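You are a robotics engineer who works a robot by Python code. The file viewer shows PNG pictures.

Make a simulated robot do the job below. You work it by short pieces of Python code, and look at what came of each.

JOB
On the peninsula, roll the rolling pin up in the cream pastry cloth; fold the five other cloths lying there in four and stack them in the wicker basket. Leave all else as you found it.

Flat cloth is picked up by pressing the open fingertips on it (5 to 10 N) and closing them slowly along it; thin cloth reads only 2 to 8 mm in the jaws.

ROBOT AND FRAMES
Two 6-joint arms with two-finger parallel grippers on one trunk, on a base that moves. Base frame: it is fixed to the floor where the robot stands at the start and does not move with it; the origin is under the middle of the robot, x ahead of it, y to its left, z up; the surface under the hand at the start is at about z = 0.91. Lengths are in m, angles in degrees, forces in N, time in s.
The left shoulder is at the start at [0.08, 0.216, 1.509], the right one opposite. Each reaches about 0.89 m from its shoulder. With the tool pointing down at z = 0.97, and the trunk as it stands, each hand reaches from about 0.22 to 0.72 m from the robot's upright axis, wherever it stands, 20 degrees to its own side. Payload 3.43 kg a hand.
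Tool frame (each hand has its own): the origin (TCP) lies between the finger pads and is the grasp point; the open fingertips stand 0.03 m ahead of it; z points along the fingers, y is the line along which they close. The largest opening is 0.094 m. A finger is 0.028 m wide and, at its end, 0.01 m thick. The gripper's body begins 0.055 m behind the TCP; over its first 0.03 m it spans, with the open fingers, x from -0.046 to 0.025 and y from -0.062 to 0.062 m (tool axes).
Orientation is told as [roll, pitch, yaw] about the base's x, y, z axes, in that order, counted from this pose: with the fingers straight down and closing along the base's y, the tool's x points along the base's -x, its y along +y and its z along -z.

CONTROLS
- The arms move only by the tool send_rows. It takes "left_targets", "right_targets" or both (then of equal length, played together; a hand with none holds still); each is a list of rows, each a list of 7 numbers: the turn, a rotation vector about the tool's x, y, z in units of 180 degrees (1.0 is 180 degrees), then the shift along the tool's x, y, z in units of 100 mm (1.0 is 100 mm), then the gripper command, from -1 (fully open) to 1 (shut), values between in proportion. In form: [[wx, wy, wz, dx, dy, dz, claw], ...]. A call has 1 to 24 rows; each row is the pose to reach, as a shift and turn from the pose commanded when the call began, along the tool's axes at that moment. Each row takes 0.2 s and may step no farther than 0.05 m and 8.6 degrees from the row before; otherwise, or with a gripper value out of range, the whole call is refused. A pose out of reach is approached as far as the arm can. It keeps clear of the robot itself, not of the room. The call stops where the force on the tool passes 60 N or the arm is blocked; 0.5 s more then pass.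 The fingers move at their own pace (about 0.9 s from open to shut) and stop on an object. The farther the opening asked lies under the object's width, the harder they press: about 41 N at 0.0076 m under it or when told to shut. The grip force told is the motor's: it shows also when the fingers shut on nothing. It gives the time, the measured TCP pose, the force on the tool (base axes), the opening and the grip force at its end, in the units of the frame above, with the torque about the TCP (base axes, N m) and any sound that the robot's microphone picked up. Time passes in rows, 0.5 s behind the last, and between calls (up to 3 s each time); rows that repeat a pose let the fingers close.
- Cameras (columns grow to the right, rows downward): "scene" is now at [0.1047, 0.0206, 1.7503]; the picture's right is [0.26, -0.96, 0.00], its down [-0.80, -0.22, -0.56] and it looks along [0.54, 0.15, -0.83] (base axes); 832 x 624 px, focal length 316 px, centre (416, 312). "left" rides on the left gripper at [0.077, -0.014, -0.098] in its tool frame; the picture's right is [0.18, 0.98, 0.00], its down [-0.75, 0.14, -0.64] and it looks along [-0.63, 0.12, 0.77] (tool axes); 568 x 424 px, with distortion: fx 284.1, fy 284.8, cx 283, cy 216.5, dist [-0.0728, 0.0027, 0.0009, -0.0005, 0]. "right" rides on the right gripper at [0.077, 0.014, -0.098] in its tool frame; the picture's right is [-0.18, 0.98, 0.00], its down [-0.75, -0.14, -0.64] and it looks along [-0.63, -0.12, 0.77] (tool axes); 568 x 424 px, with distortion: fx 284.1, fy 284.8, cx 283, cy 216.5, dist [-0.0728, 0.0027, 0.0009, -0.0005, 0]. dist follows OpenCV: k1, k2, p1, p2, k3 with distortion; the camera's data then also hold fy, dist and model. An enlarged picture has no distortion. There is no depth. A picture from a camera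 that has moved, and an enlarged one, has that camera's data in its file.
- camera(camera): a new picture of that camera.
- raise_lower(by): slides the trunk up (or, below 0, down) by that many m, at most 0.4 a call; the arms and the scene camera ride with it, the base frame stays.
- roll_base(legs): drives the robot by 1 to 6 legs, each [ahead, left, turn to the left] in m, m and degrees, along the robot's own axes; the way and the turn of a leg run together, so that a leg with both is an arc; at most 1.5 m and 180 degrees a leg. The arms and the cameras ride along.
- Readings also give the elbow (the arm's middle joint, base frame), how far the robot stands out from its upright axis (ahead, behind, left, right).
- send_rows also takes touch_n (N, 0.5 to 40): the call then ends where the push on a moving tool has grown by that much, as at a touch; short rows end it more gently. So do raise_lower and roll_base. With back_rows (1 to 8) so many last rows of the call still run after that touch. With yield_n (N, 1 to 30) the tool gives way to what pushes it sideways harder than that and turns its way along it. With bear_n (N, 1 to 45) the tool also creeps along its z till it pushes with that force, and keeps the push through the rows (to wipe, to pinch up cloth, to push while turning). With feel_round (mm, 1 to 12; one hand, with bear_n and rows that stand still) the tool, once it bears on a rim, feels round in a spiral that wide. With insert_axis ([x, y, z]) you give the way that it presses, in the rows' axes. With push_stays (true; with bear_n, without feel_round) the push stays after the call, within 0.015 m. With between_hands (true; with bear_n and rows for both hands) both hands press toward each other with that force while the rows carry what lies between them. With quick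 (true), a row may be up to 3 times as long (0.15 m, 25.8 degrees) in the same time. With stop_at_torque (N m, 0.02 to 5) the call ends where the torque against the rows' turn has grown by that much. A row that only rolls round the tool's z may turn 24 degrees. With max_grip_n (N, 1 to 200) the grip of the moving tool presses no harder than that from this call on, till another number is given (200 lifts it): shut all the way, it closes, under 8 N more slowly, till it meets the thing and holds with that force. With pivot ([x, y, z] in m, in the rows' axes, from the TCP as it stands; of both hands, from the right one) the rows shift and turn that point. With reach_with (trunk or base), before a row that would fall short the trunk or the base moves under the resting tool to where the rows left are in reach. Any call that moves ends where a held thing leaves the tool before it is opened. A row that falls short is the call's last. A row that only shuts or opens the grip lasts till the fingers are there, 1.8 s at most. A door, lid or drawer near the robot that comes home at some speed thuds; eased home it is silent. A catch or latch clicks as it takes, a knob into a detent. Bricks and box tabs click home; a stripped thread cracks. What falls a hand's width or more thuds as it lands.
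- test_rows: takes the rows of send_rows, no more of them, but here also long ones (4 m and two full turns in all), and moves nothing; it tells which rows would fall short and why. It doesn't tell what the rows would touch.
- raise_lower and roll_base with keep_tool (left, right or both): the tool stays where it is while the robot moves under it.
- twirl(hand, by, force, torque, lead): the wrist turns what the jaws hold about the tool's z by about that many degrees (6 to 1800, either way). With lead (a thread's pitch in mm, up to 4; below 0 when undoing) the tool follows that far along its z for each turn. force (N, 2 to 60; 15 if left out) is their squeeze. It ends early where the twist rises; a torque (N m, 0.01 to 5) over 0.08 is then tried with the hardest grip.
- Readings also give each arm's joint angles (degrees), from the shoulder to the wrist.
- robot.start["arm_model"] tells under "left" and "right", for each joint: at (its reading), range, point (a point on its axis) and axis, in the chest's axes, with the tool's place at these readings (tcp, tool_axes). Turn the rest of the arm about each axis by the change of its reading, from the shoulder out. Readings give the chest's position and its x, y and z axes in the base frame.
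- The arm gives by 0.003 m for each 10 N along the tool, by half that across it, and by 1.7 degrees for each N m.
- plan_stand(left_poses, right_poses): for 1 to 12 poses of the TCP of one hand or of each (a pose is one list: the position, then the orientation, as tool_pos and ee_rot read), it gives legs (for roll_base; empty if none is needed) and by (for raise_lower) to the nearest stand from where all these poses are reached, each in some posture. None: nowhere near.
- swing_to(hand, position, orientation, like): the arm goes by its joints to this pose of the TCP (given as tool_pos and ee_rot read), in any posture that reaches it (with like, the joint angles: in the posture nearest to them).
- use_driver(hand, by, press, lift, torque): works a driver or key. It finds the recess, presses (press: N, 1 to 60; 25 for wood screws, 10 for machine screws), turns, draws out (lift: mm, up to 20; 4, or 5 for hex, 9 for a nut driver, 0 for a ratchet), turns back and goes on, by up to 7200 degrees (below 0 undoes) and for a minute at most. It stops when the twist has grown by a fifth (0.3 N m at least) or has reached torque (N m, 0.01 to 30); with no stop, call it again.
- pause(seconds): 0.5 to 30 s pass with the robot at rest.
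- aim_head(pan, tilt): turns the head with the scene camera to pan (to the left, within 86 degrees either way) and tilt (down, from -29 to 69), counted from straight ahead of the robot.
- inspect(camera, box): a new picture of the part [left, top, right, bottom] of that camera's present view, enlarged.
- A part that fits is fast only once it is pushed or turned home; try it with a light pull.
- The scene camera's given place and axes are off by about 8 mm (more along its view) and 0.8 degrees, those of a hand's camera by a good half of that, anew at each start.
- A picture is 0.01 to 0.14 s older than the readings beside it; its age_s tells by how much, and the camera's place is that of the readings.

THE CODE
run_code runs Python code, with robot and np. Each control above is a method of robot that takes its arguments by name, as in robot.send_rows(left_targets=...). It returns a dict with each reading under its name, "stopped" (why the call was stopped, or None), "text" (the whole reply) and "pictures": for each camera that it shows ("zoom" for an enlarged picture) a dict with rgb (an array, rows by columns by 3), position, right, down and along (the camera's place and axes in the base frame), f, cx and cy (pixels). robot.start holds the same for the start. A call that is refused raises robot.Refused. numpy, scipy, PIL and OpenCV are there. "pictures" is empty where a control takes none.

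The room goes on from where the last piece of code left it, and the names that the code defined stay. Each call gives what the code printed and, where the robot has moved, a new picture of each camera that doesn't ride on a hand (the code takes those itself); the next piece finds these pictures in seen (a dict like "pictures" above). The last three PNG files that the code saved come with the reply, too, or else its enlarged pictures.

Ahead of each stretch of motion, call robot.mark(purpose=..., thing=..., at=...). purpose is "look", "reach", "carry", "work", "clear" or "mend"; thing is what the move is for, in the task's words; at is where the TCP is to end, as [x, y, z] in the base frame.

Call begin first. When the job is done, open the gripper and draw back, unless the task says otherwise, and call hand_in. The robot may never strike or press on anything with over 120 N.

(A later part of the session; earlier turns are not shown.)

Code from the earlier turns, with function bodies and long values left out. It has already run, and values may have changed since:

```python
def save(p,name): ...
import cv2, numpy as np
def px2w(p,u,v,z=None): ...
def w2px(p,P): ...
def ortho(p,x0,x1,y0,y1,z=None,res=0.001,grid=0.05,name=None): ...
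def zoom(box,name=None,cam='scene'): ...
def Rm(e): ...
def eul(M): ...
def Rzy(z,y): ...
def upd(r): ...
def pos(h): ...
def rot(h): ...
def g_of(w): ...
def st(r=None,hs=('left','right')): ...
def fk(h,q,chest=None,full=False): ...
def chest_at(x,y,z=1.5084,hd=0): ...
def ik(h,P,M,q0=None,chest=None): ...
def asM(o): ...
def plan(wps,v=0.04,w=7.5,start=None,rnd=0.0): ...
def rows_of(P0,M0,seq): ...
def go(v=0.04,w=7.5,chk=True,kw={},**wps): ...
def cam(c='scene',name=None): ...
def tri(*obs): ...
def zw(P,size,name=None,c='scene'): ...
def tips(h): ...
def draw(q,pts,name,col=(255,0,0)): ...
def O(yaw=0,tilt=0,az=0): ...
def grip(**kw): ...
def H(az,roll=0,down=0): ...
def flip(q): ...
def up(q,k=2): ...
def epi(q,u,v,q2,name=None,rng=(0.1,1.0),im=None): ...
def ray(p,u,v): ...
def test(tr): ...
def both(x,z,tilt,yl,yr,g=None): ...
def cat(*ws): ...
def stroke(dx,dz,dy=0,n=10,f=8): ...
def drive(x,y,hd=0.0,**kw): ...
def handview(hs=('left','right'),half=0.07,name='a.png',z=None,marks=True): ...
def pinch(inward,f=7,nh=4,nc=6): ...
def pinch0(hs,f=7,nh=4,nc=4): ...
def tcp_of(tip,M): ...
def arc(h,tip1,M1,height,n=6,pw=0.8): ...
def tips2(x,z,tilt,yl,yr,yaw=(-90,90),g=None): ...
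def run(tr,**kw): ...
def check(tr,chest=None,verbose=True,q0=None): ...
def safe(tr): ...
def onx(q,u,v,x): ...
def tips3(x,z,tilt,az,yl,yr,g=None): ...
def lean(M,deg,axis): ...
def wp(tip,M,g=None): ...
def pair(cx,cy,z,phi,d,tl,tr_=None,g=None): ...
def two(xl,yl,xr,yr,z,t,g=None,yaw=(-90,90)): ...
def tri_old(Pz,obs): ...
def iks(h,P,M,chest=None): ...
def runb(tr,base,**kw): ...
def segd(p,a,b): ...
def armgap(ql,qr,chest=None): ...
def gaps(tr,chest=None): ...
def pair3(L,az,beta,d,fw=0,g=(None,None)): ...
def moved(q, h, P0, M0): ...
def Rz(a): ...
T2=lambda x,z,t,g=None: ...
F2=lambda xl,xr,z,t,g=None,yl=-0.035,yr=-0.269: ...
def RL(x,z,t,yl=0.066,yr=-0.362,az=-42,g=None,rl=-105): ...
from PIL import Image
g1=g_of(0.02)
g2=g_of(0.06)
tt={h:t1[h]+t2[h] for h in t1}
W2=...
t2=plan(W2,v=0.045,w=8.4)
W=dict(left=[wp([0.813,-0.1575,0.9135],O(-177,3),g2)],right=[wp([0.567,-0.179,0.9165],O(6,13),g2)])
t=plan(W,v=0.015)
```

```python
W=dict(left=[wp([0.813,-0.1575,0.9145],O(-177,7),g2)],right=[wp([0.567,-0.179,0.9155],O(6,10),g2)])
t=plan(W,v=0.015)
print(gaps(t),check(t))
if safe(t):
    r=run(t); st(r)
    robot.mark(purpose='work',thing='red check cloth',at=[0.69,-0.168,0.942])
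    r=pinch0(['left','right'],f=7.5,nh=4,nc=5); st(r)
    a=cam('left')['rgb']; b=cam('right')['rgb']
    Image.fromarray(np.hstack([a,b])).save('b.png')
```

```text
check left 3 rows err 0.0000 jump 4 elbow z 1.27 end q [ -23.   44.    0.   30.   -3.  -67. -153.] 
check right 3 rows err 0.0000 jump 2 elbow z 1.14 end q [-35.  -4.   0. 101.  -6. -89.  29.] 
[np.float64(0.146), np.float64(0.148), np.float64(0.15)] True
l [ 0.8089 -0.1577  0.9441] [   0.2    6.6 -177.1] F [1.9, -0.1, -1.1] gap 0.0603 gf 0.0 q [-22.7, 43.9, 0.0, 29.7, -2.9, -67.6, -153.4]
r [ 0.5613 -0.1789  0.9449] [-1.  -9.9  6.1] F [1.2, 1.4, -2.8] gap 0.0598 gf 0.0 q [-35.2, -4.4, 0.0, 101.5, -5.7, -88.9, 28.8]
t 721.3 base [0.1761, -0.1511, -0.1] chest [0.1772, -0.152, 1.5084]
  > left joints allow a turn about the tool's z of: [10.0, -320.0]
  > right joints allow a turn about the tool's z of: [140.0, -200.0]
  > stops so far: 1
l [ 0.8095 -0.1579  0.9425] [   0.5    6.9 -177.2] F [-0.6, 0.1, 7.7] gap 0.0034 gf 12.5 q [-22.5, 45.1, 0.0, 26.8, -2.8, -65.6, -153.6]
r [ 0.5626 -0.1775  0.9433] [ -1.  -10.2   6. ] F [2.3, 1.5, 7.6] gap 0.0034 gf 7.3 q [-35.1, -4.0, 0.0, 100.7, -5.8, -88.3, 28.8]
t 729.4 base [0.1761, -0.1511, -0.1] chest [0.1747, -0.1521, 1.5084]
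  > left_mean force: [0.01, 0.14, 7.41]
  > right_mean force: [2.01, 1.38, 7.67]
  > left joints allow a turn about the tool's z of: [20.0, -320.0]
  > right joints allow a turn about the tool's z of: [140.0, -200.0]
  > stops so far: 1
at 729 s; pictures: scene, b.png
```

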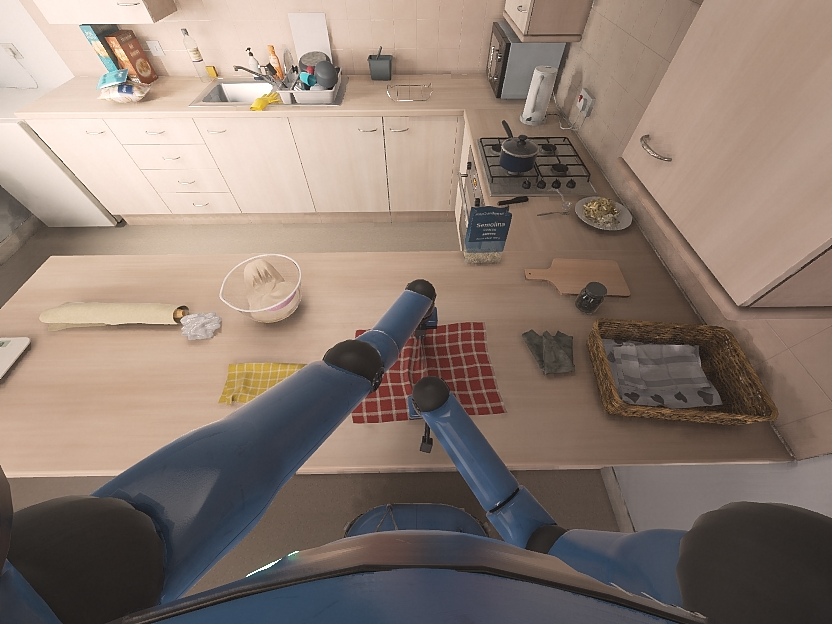

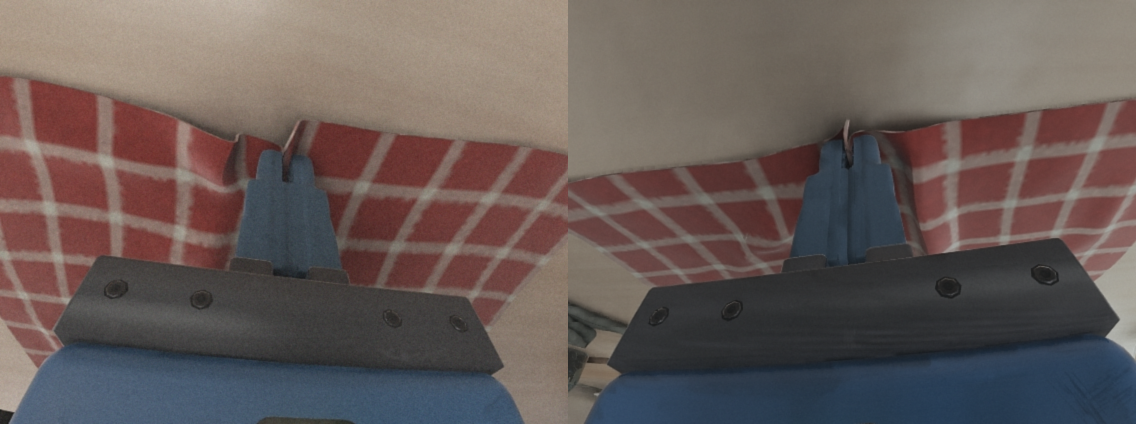

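```python
tl=pos('left')+rot('left')[:,2]*0.03; trr=pos('right')+rot('right')[:,2]*0.03
d=np.linalg.norm((tl-trr)[:2]); print(tl,trr,d)
d=d-0.001
W=cat(pair(0.685,-0.168,0.96,8,d,7,15,1.0),pair(0.68,-0.168,1.005,17,d,11,20),pair(0.68,-0.168,1.045,30,d,20,26),pair(0.72,-0.165,1.115,58,d,44,48),pair(0.82,-0.16,1.165,90,d,62))
t=plan(W,v=0.03,w=7)
print(len(t['left']),gaps(t)[::2],check(t))
dd=[round(np.linalg.norm((a[0]+a[1][:,2]*0.03)-(b[0]+b[1][:,2]*0.03)),3) for a,b in zip(t['left'],t['right'])]; print(dd)
# second pinch feasibility
for xf,xn,tl_,tn in [(0.80,0.613,3,16),(0.80,0.613,0,18),(0.79,0.60,2,16)]:
    tt=plan(dict(left=[wp([xf,-0.16,0.95],O(-180,tl_)),wp([xf,-0.16,0.9145],O(-180,tl_))],right=[wp([xn,-0.16,0.955],O(0,tn)),wp([xn,-0.16,0.918],O(0,tn))]))
    print(xf,xn,gaps(tt),check(tt,verbose=False))
```

```text
[ 0.8131 -0.158   0.9127] [ 0.5679 -0.1775  0.9138] 0.24594775340609756
check left 19 rows err 0.0000 jump 14 elbow z 1.15 end q [-16.   6.   0. 113. -16. -59. -74.] 
check right 19 rows err 0.0000 jump 7 elbow z 1.14 end q [-14.   6.   0. 113. -14. -59. -76.] 
19 [np.float64(0.143), np.float64(0.151), np.float64(0.172), np.float64(0.19), np.float64(0.202), np.float64(0.216), np.float64(0.23), np.float64(0.23), np.float64(0.235), np.float64(0.245)] True
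[np.float64(0.245), np.float64(0.245), np.float64(0.244), np.float64(0.245), np.float64(0.244), np.float64(0.244), np.float64(0.245), np.float64(0.241), np.float64(0.238), np.float64(0.238), np.float64(0.238), np.float64(0.241), np.float64(0.245), np.float64(0.24), np.float64(0.236), np.float64(0.235), np.float64(0.236), np.float64(0.24), np.float64(0.245)]
0.8 0.613 [np.float64(0.129), np.float64(0.109), np.float64(0.137)] True
check left 3 rows err 0.0045 jump 21 elbow z 1.28 end q [ -22.   53.    0.   12.    0.  -64. -158.] (2, array([ -22.,   53.,    0.,   12.,    0.,  -64., -158.]))
0.8 0.613 [np.float64(0.139), np.float64(0.126), np.float64(0.164)] False
0.79 0.6 [np.float64(0.13), np.float64(0.11), np.float64(0.133)] True
at 729 s; pictures: none, as the robot has not moved
```

```python
robot.mark(purpose='work',thing='red check cloth',at=[0.80,-0.16,1.18])
if safe(t):
    r=run(t); st(r)
z=zw([0.82,-0.16,1.08],0.4,'a.png')
a=cam('left')['rgb']; b=cam('right')['rgb']
Image.fromarray(np.hstack([a,b])).save('b.png')
```

```text
l [ 0.7939 -0.037   1.1755] [ 62.    0.3 -89.8] F [4.0, -4.2, 0.8] gap 0.0032 gf 11.9 q [-15.8, 5.7, 0.0, 113.0, -16.8, -58.9, -73.6]
r [ 0.7948 -0.2832  1.1736] [-61.6  -0.1  90.3] F [-0.3, -2.2, -2.1] gap 0.0029 gf 5.9 q [-13.3, 5.4, 0.0, 113.3, -13.3, -58.4, -76.6]
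t 734.4 base [0.1762, -0.1511, -0.1] chest [0.1774, -0.1522, 1.5084]
  > left joints allow a turn about the tool's z of: [90.0, -240.0]
  > right joints allow a turn about the tool's z of: [240.0, -90.0]
  > stops so far: 1
at 737 s; pictures: scene, a.png, b.png
```

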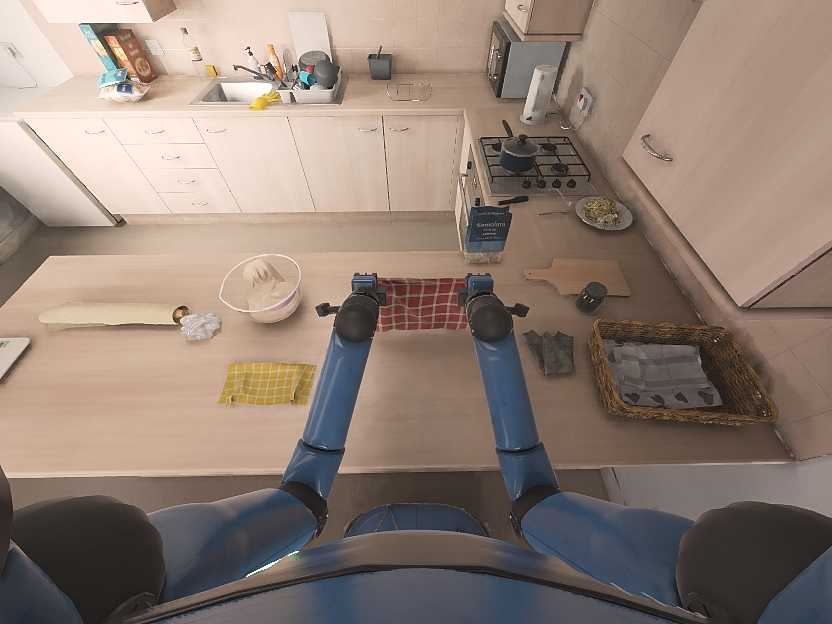

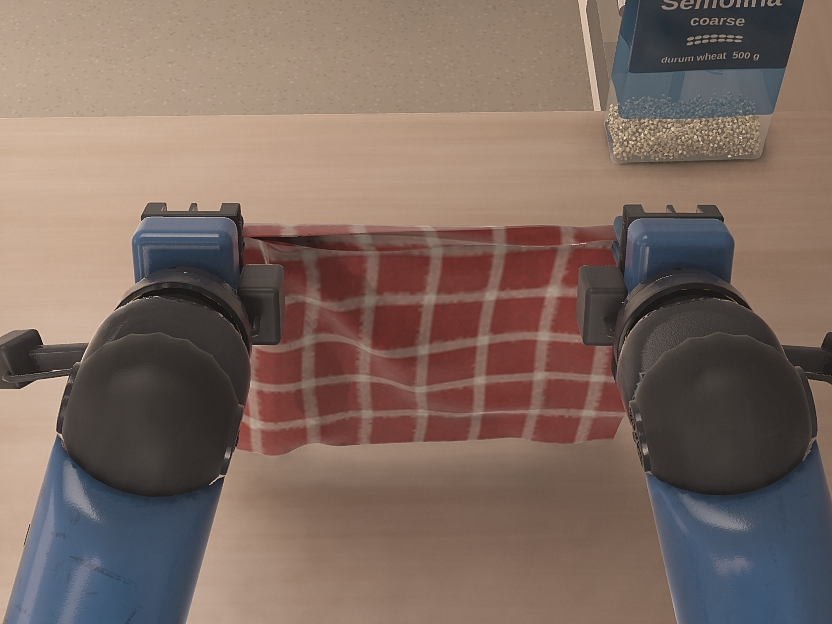

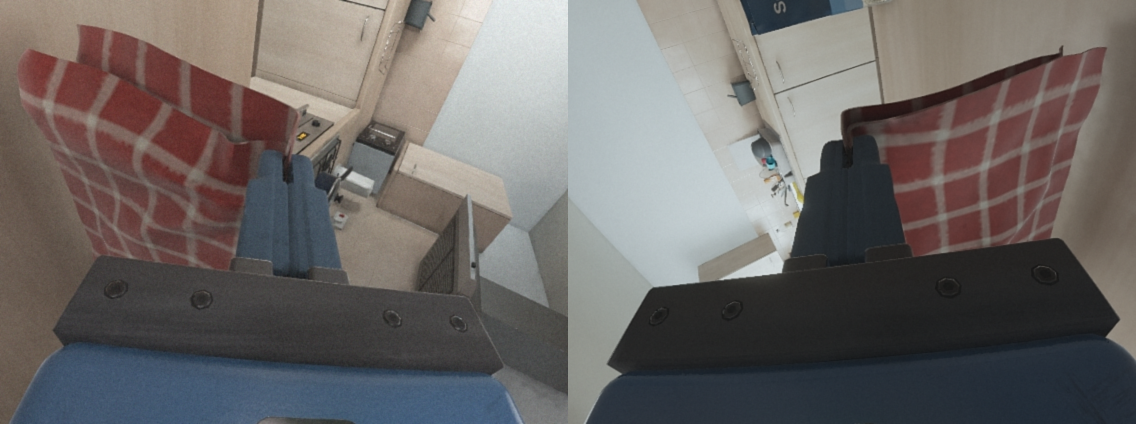

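```python
robot.mark(purpose='work',thing='red check cloth',at=[0.595,-0.16,0.95])
W=cat(pair(0.805,-0.16,1.125,90,d,58),pair(0.715,-0.16,1.03,90,d,49),pair(0.612,-0.16,0.926,90,d,36))
t=plan(W,v=0.022,w=7)
if safe(t):
    r=run(t); st(r)
z=zw([0.72,-0.16],0.36,'a.png')
a=cam('left')['rgb']; b=cam('right')['rgb']
Image.fromarray(np.hstack([a,b])).save('b.png')
```

```text
l [ 0.5935 -0.0378  0.9499] [ 35.8  -0.2 -89.9] F [1.3, -0.2, 0.4] gap 0.0032 gf 11.8 q [-24.9, -18.4, 0.0, 108.4, -16.9, -57.9, -60.0]
r [ 0.5942 -0.282   0.9493] [-36.1   0.1  89.6] F [0.1, 0.1, 0.1] gap 0.0031 gf 5.6 q [-22.0, -19.1, 0.0, 108.8, -15.6, -56.6, -63.0]
t 740.2 base [0.1761, -0.1511, -0.1] chest [0.177, -0.1521, 1.5084]
  > left joints allow a turn about the tool's z of: [110.0, -230.0]
  > right joints allow a turn about the tool's z of: [230.0, -110.0]
  > stops so far: 1
at 741 s; pictures: scene, a.png, b.png
```

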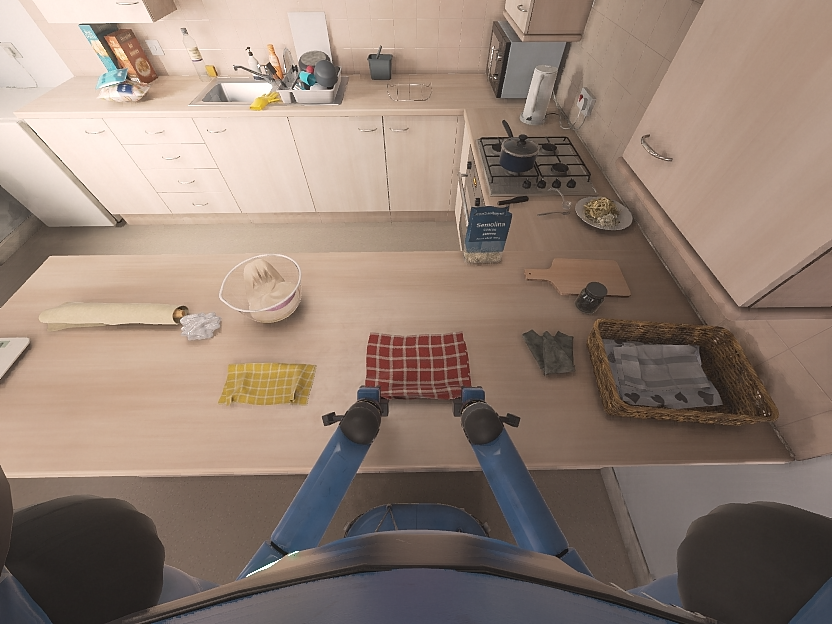

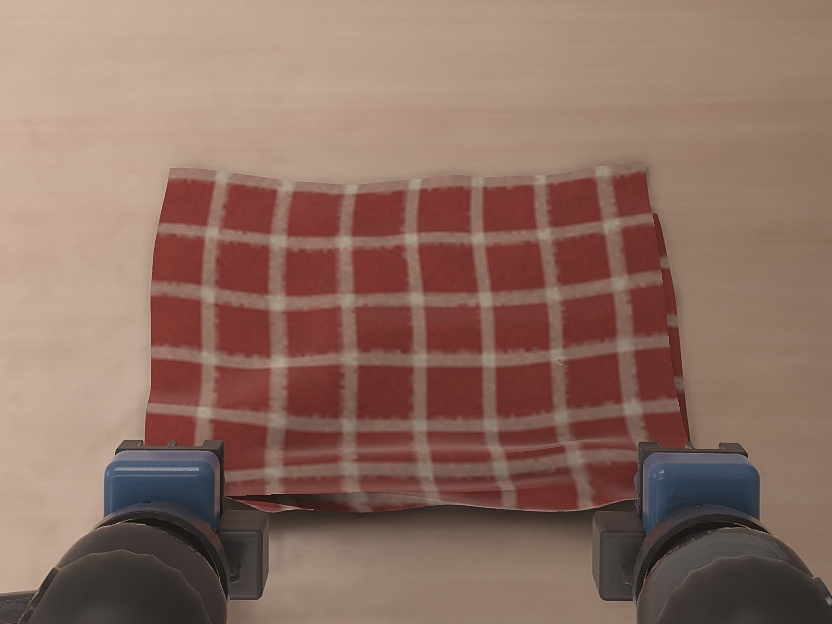

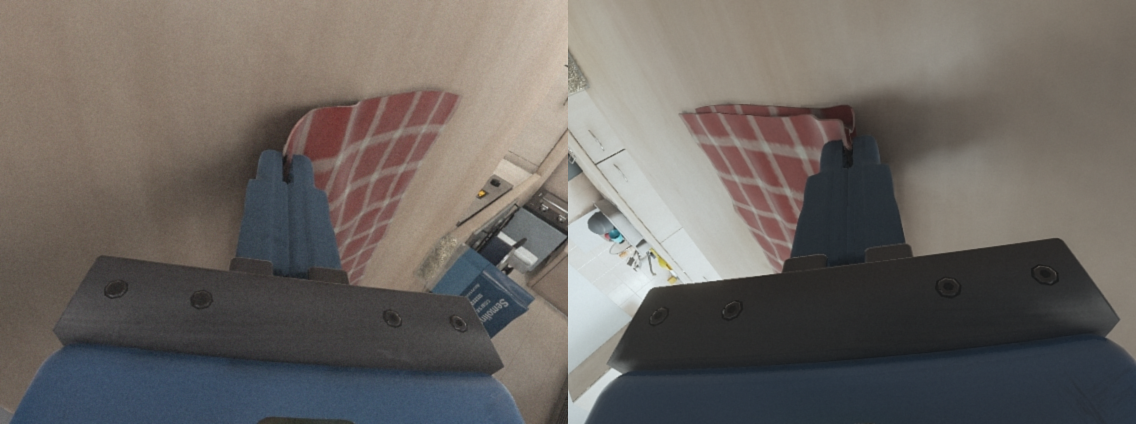

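```python
z=zw([0.71,-0.16],0.30)
ortho(z,0.55,0.86,-0.36,0.03,res=0.0004,name='a.png')
a=zoom([240,60,480,240],None,'left')['rgb']; b=zoom([90,60,330,240],None,'right')['rgb']
Image.fromarray(np.hstack([a,b])).save('b.png')
for xf,xn,tl_,tn in [(0.76,0.58,0,18),(0.75,0.575,0,20),(0.77,0.585,0,17)]:
    tt=plan(dict(left=[wp([xf,-0.16,0.96],O(-180,tl_)),wp([xf,-0.16,0.935],O(-180,tl_)),wp([xf,-0.16,0.9145],O(-180,tl_))],right=[wp([xn-0.03,-0.16,0.96],O(0,tn)),wp([xn,-0.16,0.935],O(0,tn)),wp([xn,-0.16,0.918],O(0,tn))]))
    print(xf,xn,gaps(tt)[-4:],check(tt,verbose=False))
```

```text
0.76 0.58 [np.float64(0.126), np.float64(0.121), np.float64(0.117), np.float64(0.125)] True
0.75 0.575 [np.float64(0.129), np.float64(0.123), np.float64(0.118), np.float64(0.125)] True
0.77 0.585 [np.float64(0.125), np.float64(0.122), np.float64(0.119), np.float64(0.129)] True
at 741 s; pictures: a.png, b.png
```

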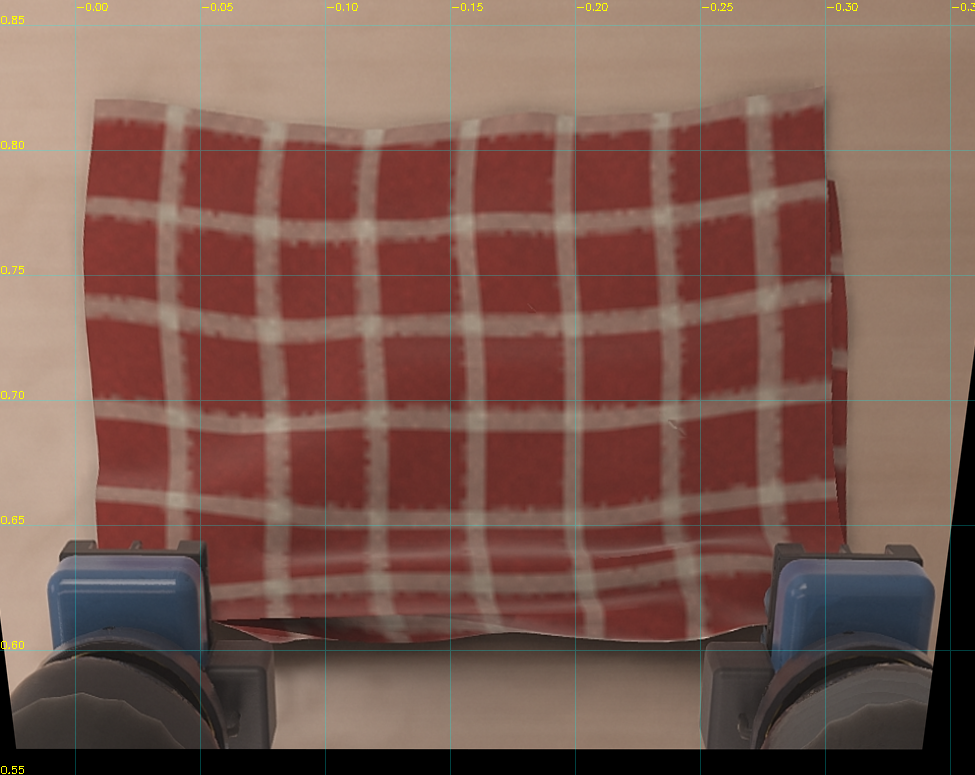

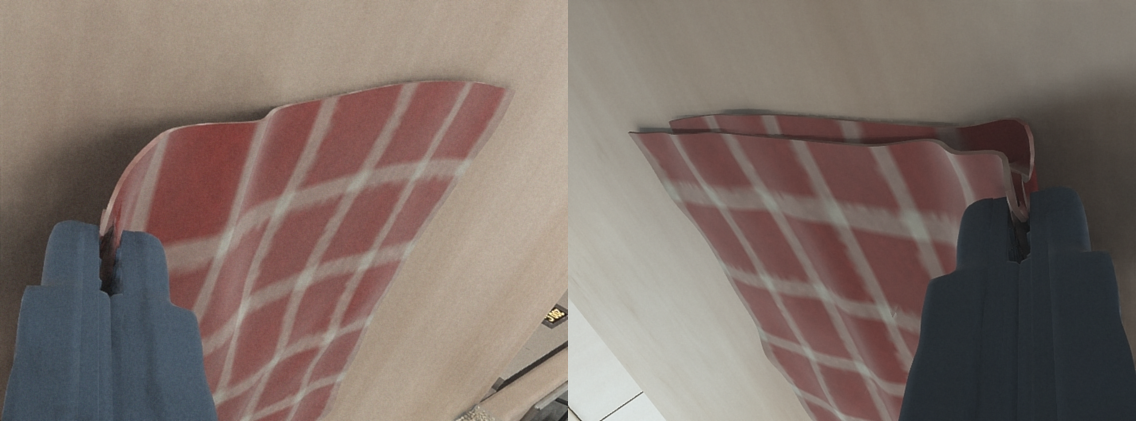

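```python
W=cat(pair(0.578,-0.16,0.922,90,d,38))
t=plan(W,v=0.012,w=7)
if safe(t):
    r=run(t); st(r)
z=zw([0.69,-0.16],0.30)
ortho(z,0.53,0.84,-0.36,0.03,res=0.0004,name='a.png')
a=zoom([240,60,480,240],None,'left')['rgb']; b=zoom([90,60,330,240],None,'right')['rgb']
Image.fromarray(np.hstack([a,b])).save('b.png')
```

```text
l [ 0.5599 -0.0383  0.9455] [ 38.2  -0.2 -90. ] F [1.7, -1.0, -0.3] gap 0.0032 gf 12.0 q [-29.8, -23.7, 0.0, 110.4, -22.2, -54.4, -52.3]
r [ 0.5603 -0.2827  0.9468] [-37.8   0.1  90. ] F [2.5, -0.4, -1.7] gap 0.0031 gf 5.7 q [-25.7, -24.6, 0.0, 111.4, -19.4, -53.4, -57.5]
t 742.4 base [0.1762, -0.1511, -0.1] chest [0.1768, -0.152, 1.5084]
  > left joints allow a turn about the tool's z of: [120.0, -220.0]
  > right joints allow a turn about the tool's z of: [230.0, -110.0]
  > stops so far: 1
at 742 s; pictures: scene, a.png, b.png
```

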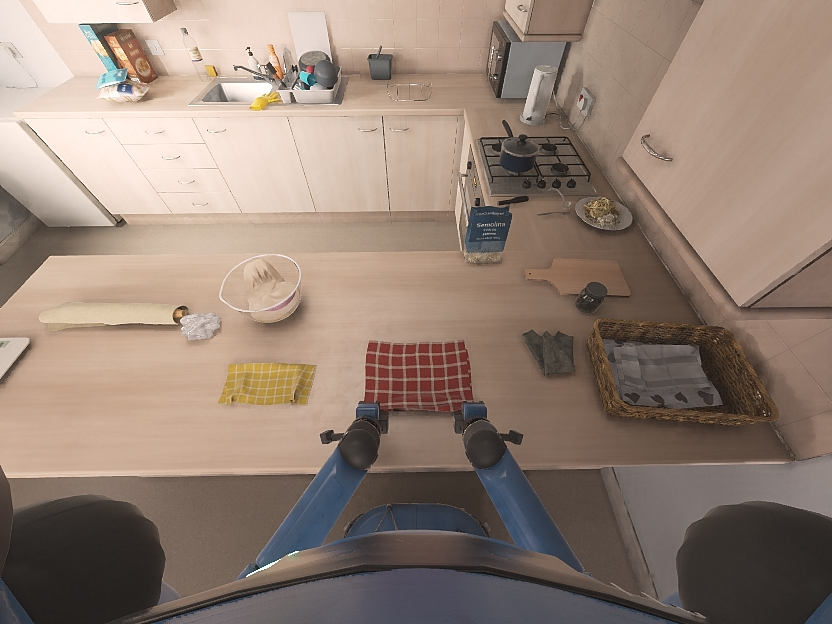

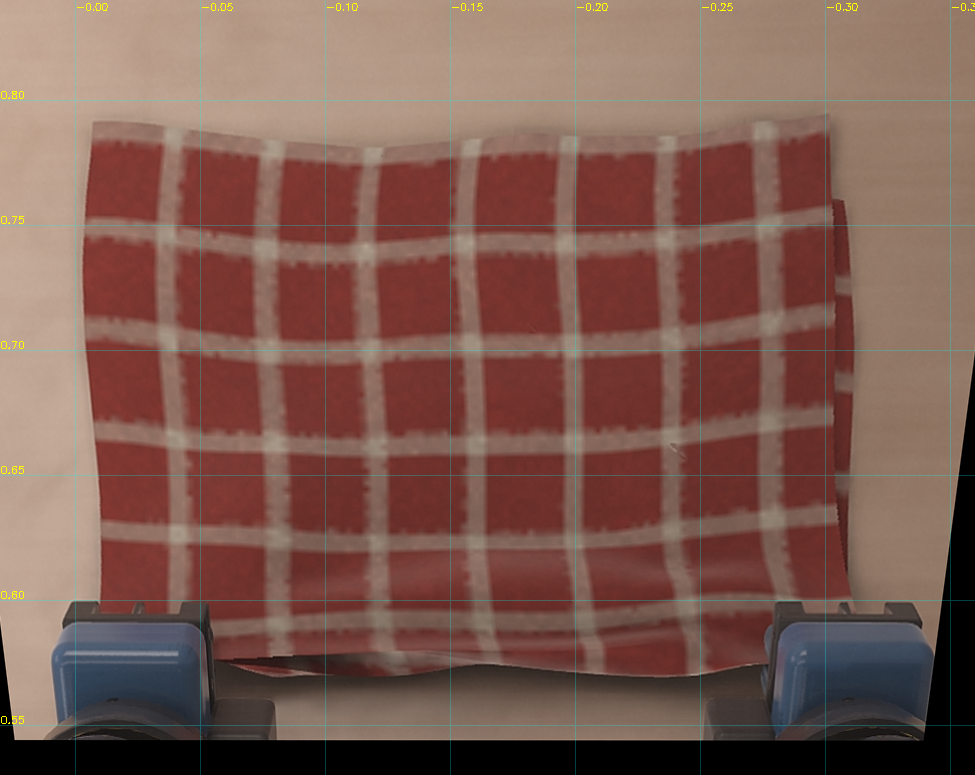

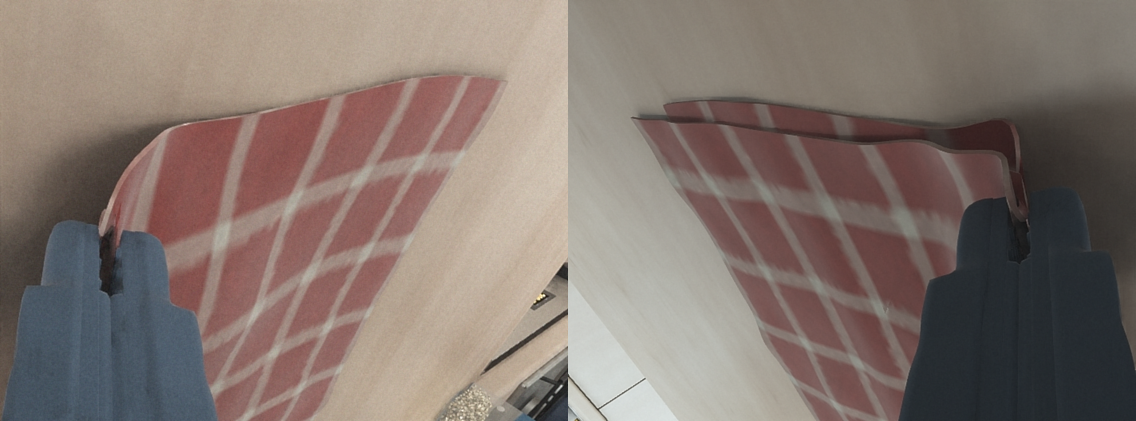

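```python
robot.mark(purpose='mend',thing='red check cloth',at=[0.76,-0.16,1.10])
W=cat(pair(0.69,-0.16,1.035,90,d,49),pair(0.78,-0.16,1.13,90,d,58),pair(0.875,-0.16,1.14,90,d,60),pair(0.865,-0.16,1.105,90,d,58),pair(0.775,-0.16,1.085,90,d,52))
t=plan(W,v=[0.035,0.035,0.025,0.018,0.018],w=7)
if safe(t):
    r=run(t); st(r)
z=zw([0.80,-0.16,1.0],0.36,'a.png')
a=cam('left')['rgb']; b=cam('right')['rgb']
Image.fromarray(np.hstack([a,b])).save('b.png')
```

```text
l [ 0.7516 -0.0388  1.1039] [ 52.1   0.1 -90.1] F [2.5, -1.4, 1.1] gap 0.0032 gf 11.3 q [-17.0, 0.3, 0.0, 111.5, -15.3, -61.9, -72.1]
r [ 0.7501 -0.2821  1.1033] [-52.4  -0.1  90. ] F [1.0, -3.4, -1.4] gap 0.0029 gf 5.1 q [-14.6, -0.6, 0.0, 112.3, -13.0, -60.8, -74.5]
t 747.0 base [0.1761, -0.1511, -0.1] chest [0.1774, -0.1521, 1.5084]
  > left joints allow a turn about the tool's z of: [100.0, -240.0]
  > right joints allow a turn about the tool's z of: [240.0, -90.0]
  > stops so far: 1
at 748 s; pictures: scene, a.png, b.png
```

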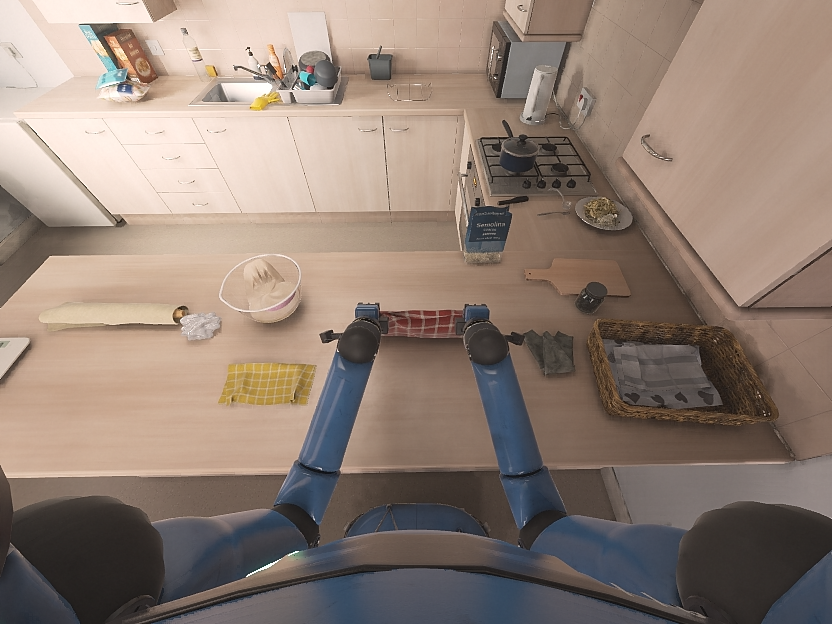

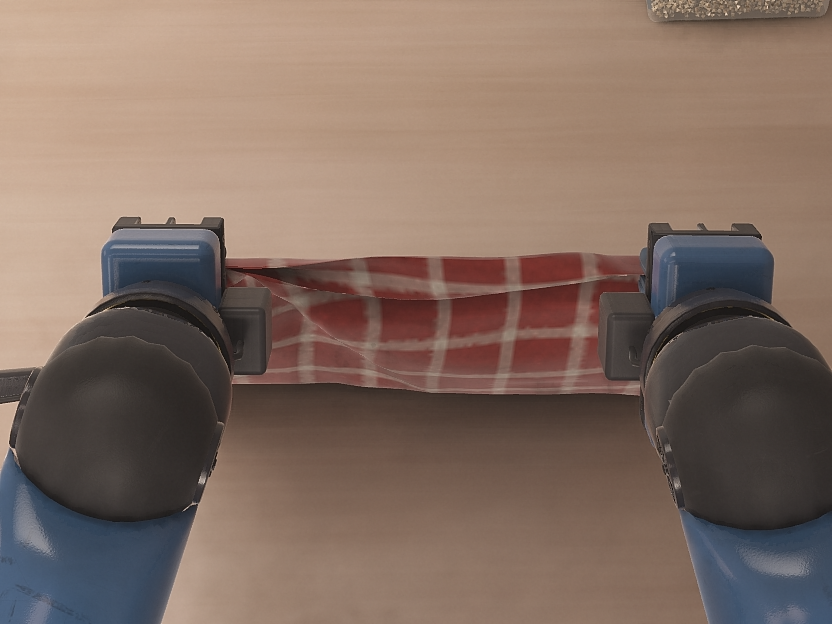

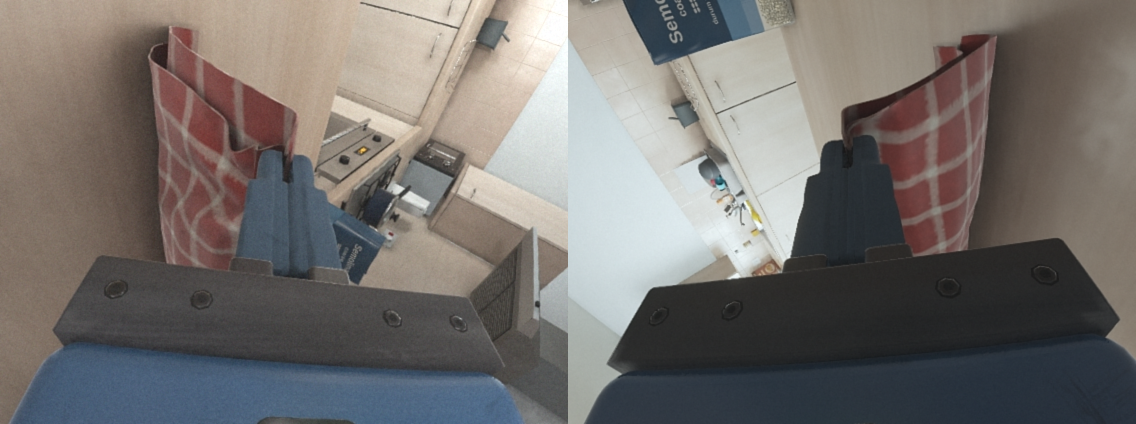

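```python
robot.mark(purpose='work',thing='red check cloth',at=[0.59,-0.16,0.95])
W=cat(pair(0.705,-0.16,1.03,90,d,46),pair(0.605,-0.16,0.923,90,d,34))
t=plan(W,v=0.02,w=7)
if safe(t):
    r=run(t); st(r)
z=zw([0.71,-0.16],0.30)
ortho(z,0.55,0.86,-0.36,0.03,res=0.0004,name='a.png')
a=zoom([240,60,480,240],None,'left')['rgb']; b=zoom([90,60,330,240],None,'right')['rgb']
Image.fromarray(np.hstack([a,b])).save('b.png')
```

```text
l [ 0.5869 -0.0372  0.9477] [ 33.9   0.1 -90.1] F [1.8, -1.2, 0.4] gap 0.0032 gf 12.1 q [-24.9, -18.5, 0.0, 108.8, -15.9, -60.0, -60.9]
r [ 0.5881 -0.2829  0.9484] [-34.    0.   90.1] F [0.7, -0.6, -1.9] gap 0.0031 gf 5.9 q [-21.4, -19.2, 0.0, 109.5, -13.6, -58.8, -65.0]
t 750.6 base [0.1762, -0.1511, -0.1] chest [0.1765, -0.1522, 1.5084]
  > left joints allow a turn about the tool's z of: [110.0, -230.0]
  > right joints allow a turn about the tool's z of: [230.0, -100.0]
  > stops so far: 1
at 751 s; pictures: scene, a.png, b.png
```

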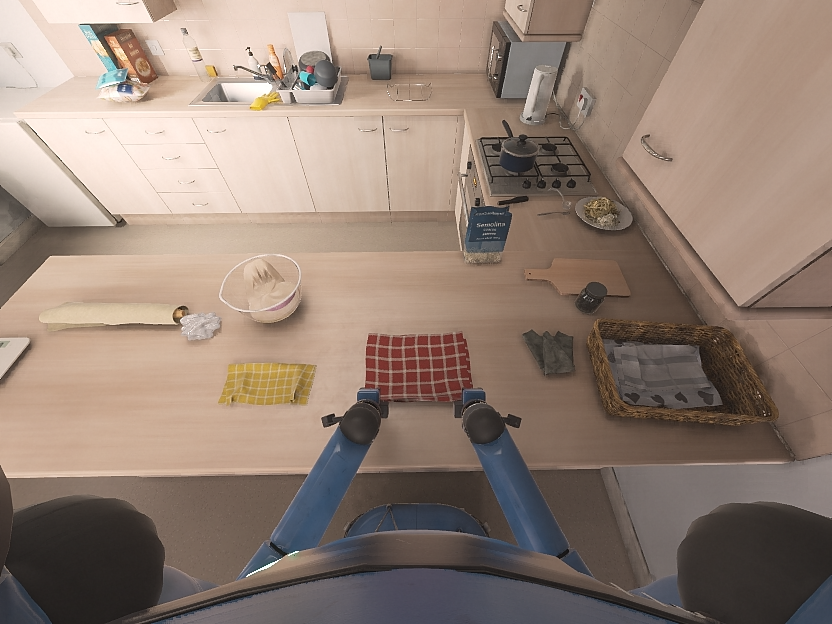

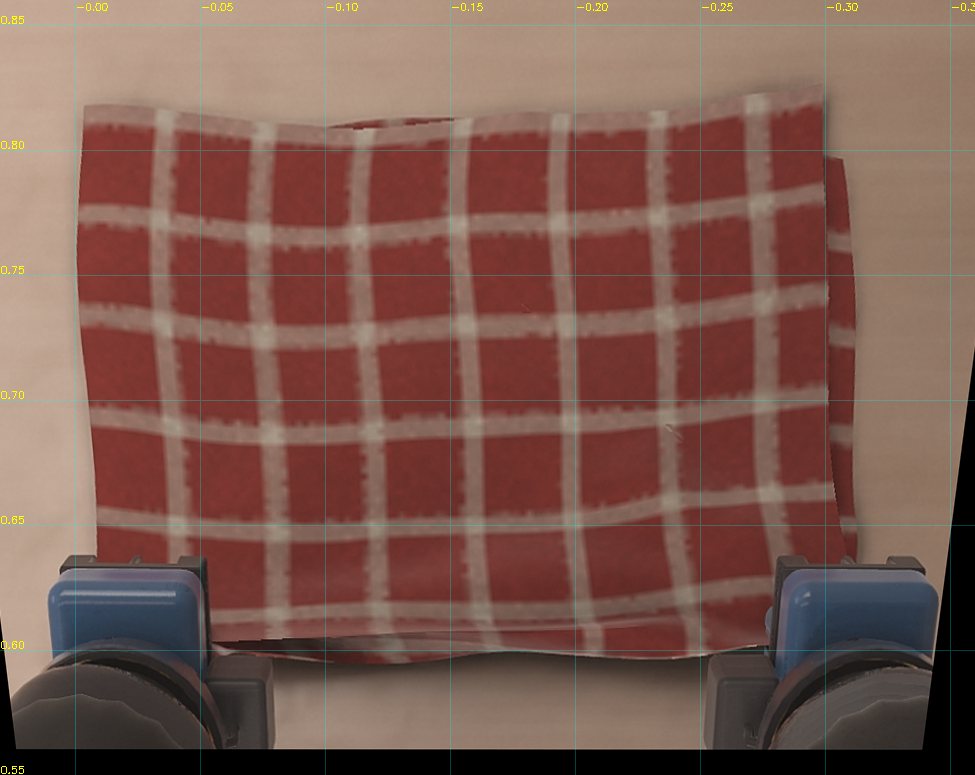

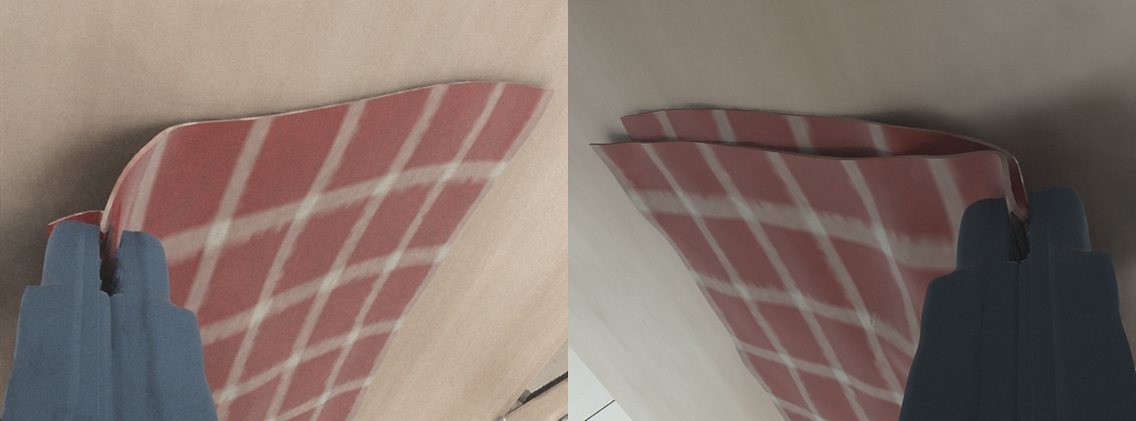

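```python
robot.mark(purpose='clear',thing='red check cloth',at=[0.53,-0.16,1.0])
g1=g_of(0.02)
W=cat(pair(0.603,-0.16,0.927,90,d,34,None,g1),pair(0.57,-0.16,0.930,90,d,34),pair(0.545,-0.16,0.975,90,d+0.02,30))
t=plan(W,v=[0.0016,0.017,0.03])
t={h:[(P,M,g1) for P,M,g in t[h]] for h in t}
print(len(t['left']))
if safe(t):
    r=run(t); st(r)
z=zw([0.70,-0.16],0.30)
ortho(z,0.54,0.86,-0.36,0.03,res=0.0004,name='a.png');
```

```text
7
l [ 0.5303 -0.0267  1.0014] [ 30.    0.1 -90.1] F [1.7, -0.9, -0.7] gap 0.0202 gf 0.0 q [-27.7, -26.1, 0.0, 125.0, -14.1, -72.3, -61.2]
r [ 0.5296 -0.2927  1.0016] [-29.9   0.   90.1] F [-0.4, -0.9, -2.7] gap 0.02 gf 0.1 q [-23.8, -27.2, 0.0, 125.7, -12.1, -71.0, -65.4]
t 752.7 base [0.1761, -0.1511, -0.1] chest [0.1767, -0.1521, 1.5084]
  > left joints allow a turn about the tool's z of: [110.0, -230.0]
  > right joints allow a turn about the tool's z of: [230.0, -100.0]
  > stops so far: 1
at 753 s; pictures: scene, a.png
```

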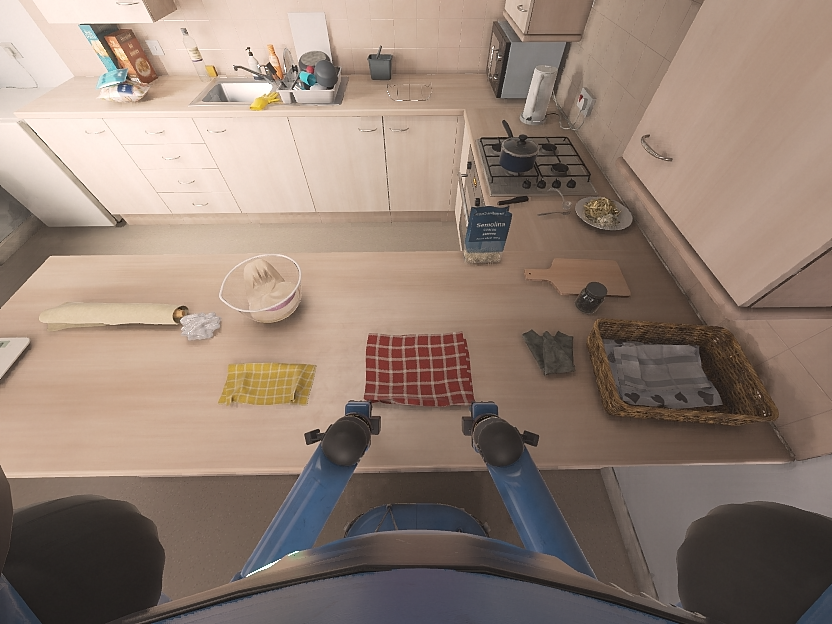

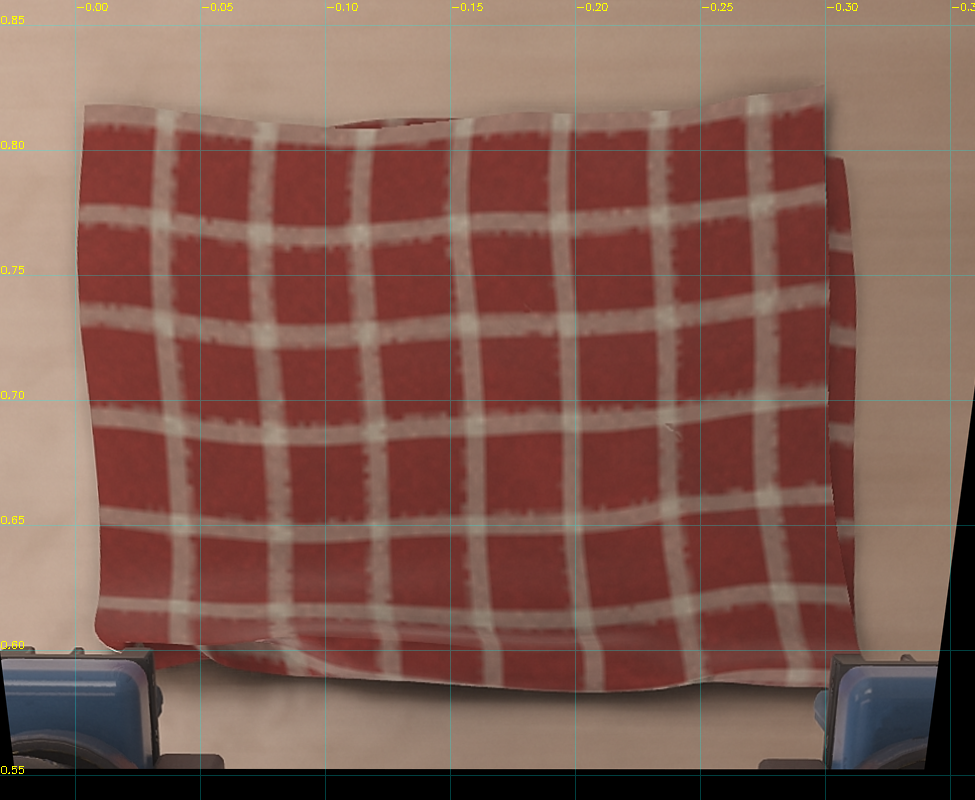

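```python
robot.mark(purpose='reach',thing='red check cloth',at=[0.69,-0.155,0.96])
W2=dict(left=[wp([0.68,-0.05,0.99],O(-135,14),g2),wp([0.785,-0.152,0.945],O(-179,0),g2)],
        right=[wp([0.555,-0.25,0.98],O(45,24),g2),wp([0.598,-0.157,0.948],O(1,19),g2)])
t2=plan(W2,v=0.045,w=8.4)
print(gaps(t2),check(t2))
if min(gaps(t2))>=0.105 and safe(t2):
    r=run(t2); st(r); handview(half=0.07,name='a.png',z=0.916)
```

```text
check left 12 rows err 0.0000 jump 16 elbow z 1.14 end q [ -22.   39.    0.   44.    0.  -84. -157.] 
check right 12 rows err 0.0000 jump 9 elbow z 1.14 end q [-39.  -3.   0. 104. -12. -86.  37.] 
[np.float64(0.257), np.float64(0.25), np.float64(0.245), np.float64(0.243), np.float64(0.243), np.float64(0.238), np.float64(0.215), np.float64(0.193), np.float64(0.171), np.float64(0.15), np.float64(0.131), np.float64(0.122)] True
l [ 0.7856 -0.152   0.9755] [   0.    -0.1 -178.8] F [-0.4, 0.4, 0.5] gap 0.0601 gf 0.1 q [-22.0, 39.5, 0.0, 44.1, 0.0, -83.7, -156.6]
r [ 0.5882 -0.1567  0.9765] [ -0.5 -19.1   1.1] F [0.9, 0.9, -0.8] gap 0.0601 gf 0.1 q [-38.8, -2.6, 0.0, 103.8, -11.9, -86.2, 36.8]
t 755.7 base [0.1762, -0.1511, -0.1] chest [0.1766, -0.1521, 1.5084]
  > left joints allow a turn about the tool's z of: [10.0, -330.0]
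  > right joints allow a turn about the tool's z of: [130.0, -200.0]
  > stops so far: 1
at 756 s; pictures: scene, a.png
```

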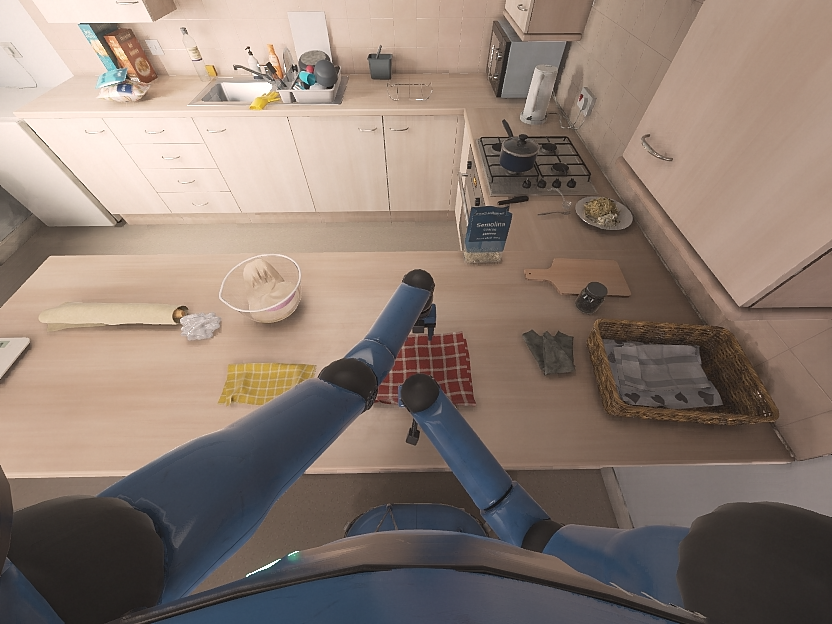

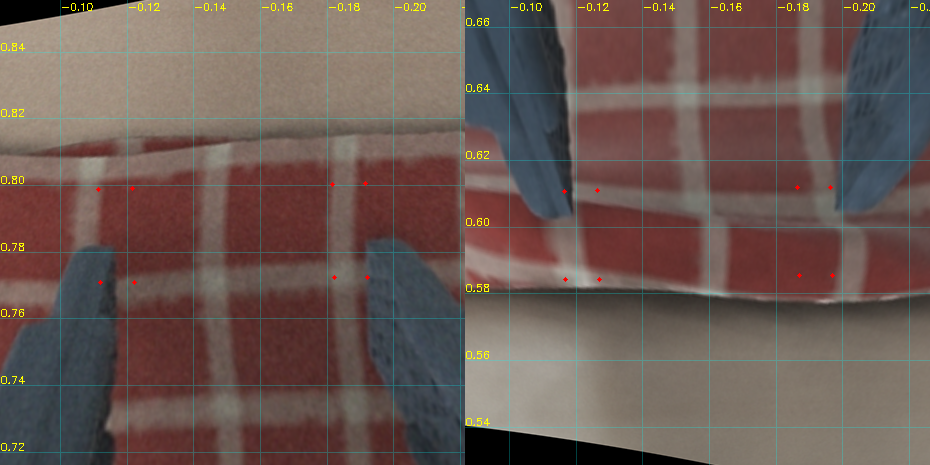

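```python
robot.mark(purpose='reach',thing='red check cloth',at=[0.69,-0.151,0.945])
W=dict(left=[wp([0.786,-0.148,0.9145],O(-178,0),g2)],right=[wp([0.608,-0.154,0.9185],O(2,16),g2)])
t=plan(W,v=0.015)
print(gaps(t),check(t))
if min(gaps(t))>=0.103 and safe(t):
    r=run(t); st(r)
    robot.mark(purpose='work',thing='red check cloth',at=[0.69,-0.151,0.942])
    r=pinch0(['left','right'],f=8,nh=4,nc=5); st(r)
    a=zoom([160,60,420,255],None,'left')['rgb']; b=zoom([160,60,420,255],None,'right')['rgb']
    Image.fromarray(np.hstack([a,b])).save('b.png')
```

```text
check left 3 rows err 0.0000 jump 4 elbow z 1.26 end q [ -22.   43.    0.   33.    0.  -75. -156.] 
check right 3 rows err 0.0000 jump 3 elbow z 1.15 end q [-37.   0.   0.  96. -10. -83.  35.] 
[np.float64(0.124), np.float64(0.127), np.float64(0.129)] True
l [ 0.7862 -0.1482  0.9441] [   0.     0.3 -178.2] F [2.2, -1.3, 0.1] gap 0.0601 gf 0.0 q [-21.7, 41.9, 0.0, 33.8, -0.2, -75.4, -156.3]
r [ 0.6004 -0.1548  0.9464] [ -0.4 -15.8   1.8] F [-1.6, -0.5, -1.5] gap 0.0601 gf 0.2 q [-36.6, 0.2, 0.0, 96.0, -9.4, -83.5, 34.8]
t 756.9 base [0.1762, -0.1511, -0.1] chest [0.1772, -0.1523, 1.5084]
  > left joints allow a turn about the tool's z of: [10.0, -320.0]
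  > right joints allow a turn about the tool's z of: [130.0, -200.0]
  > stops so far: 1
l [ 0.7871 -0.1492  0.9422] [   0.1    0.4 -177.9] F [0.1, -1.5, 7.8] gap 0.0101 gf 40.6 q [-21.7, 43.6, 0.0, 30.0, -0.1, -73.3, -156.0]
r [ 0.6019 -0.1534  0.9442] [ -0.2 -16.    1.8] F [0.8, 0.3, 8.4] gap 0.005 gf 10.0 q [-36.4, 0.6, 0.0, 95.0, -9.2, -82.6, 34.7]
t 765.1 base [0.1761, -0.1511, -0.1] chest [0.1747, -0.1521, 1.5085]
  > left_mean force: [0.42, -1.03, 7.62]
  > right_mean force: [0.42, 0.78, 7.86]
  > left joints allow a turn about the tool's z of: [10.0, -320.0]
  > right joints allow a turn about the tool's z of: [130.0, -200.0]
  > stops so far: 1
at 765 s; pictures: scene, b.png
```

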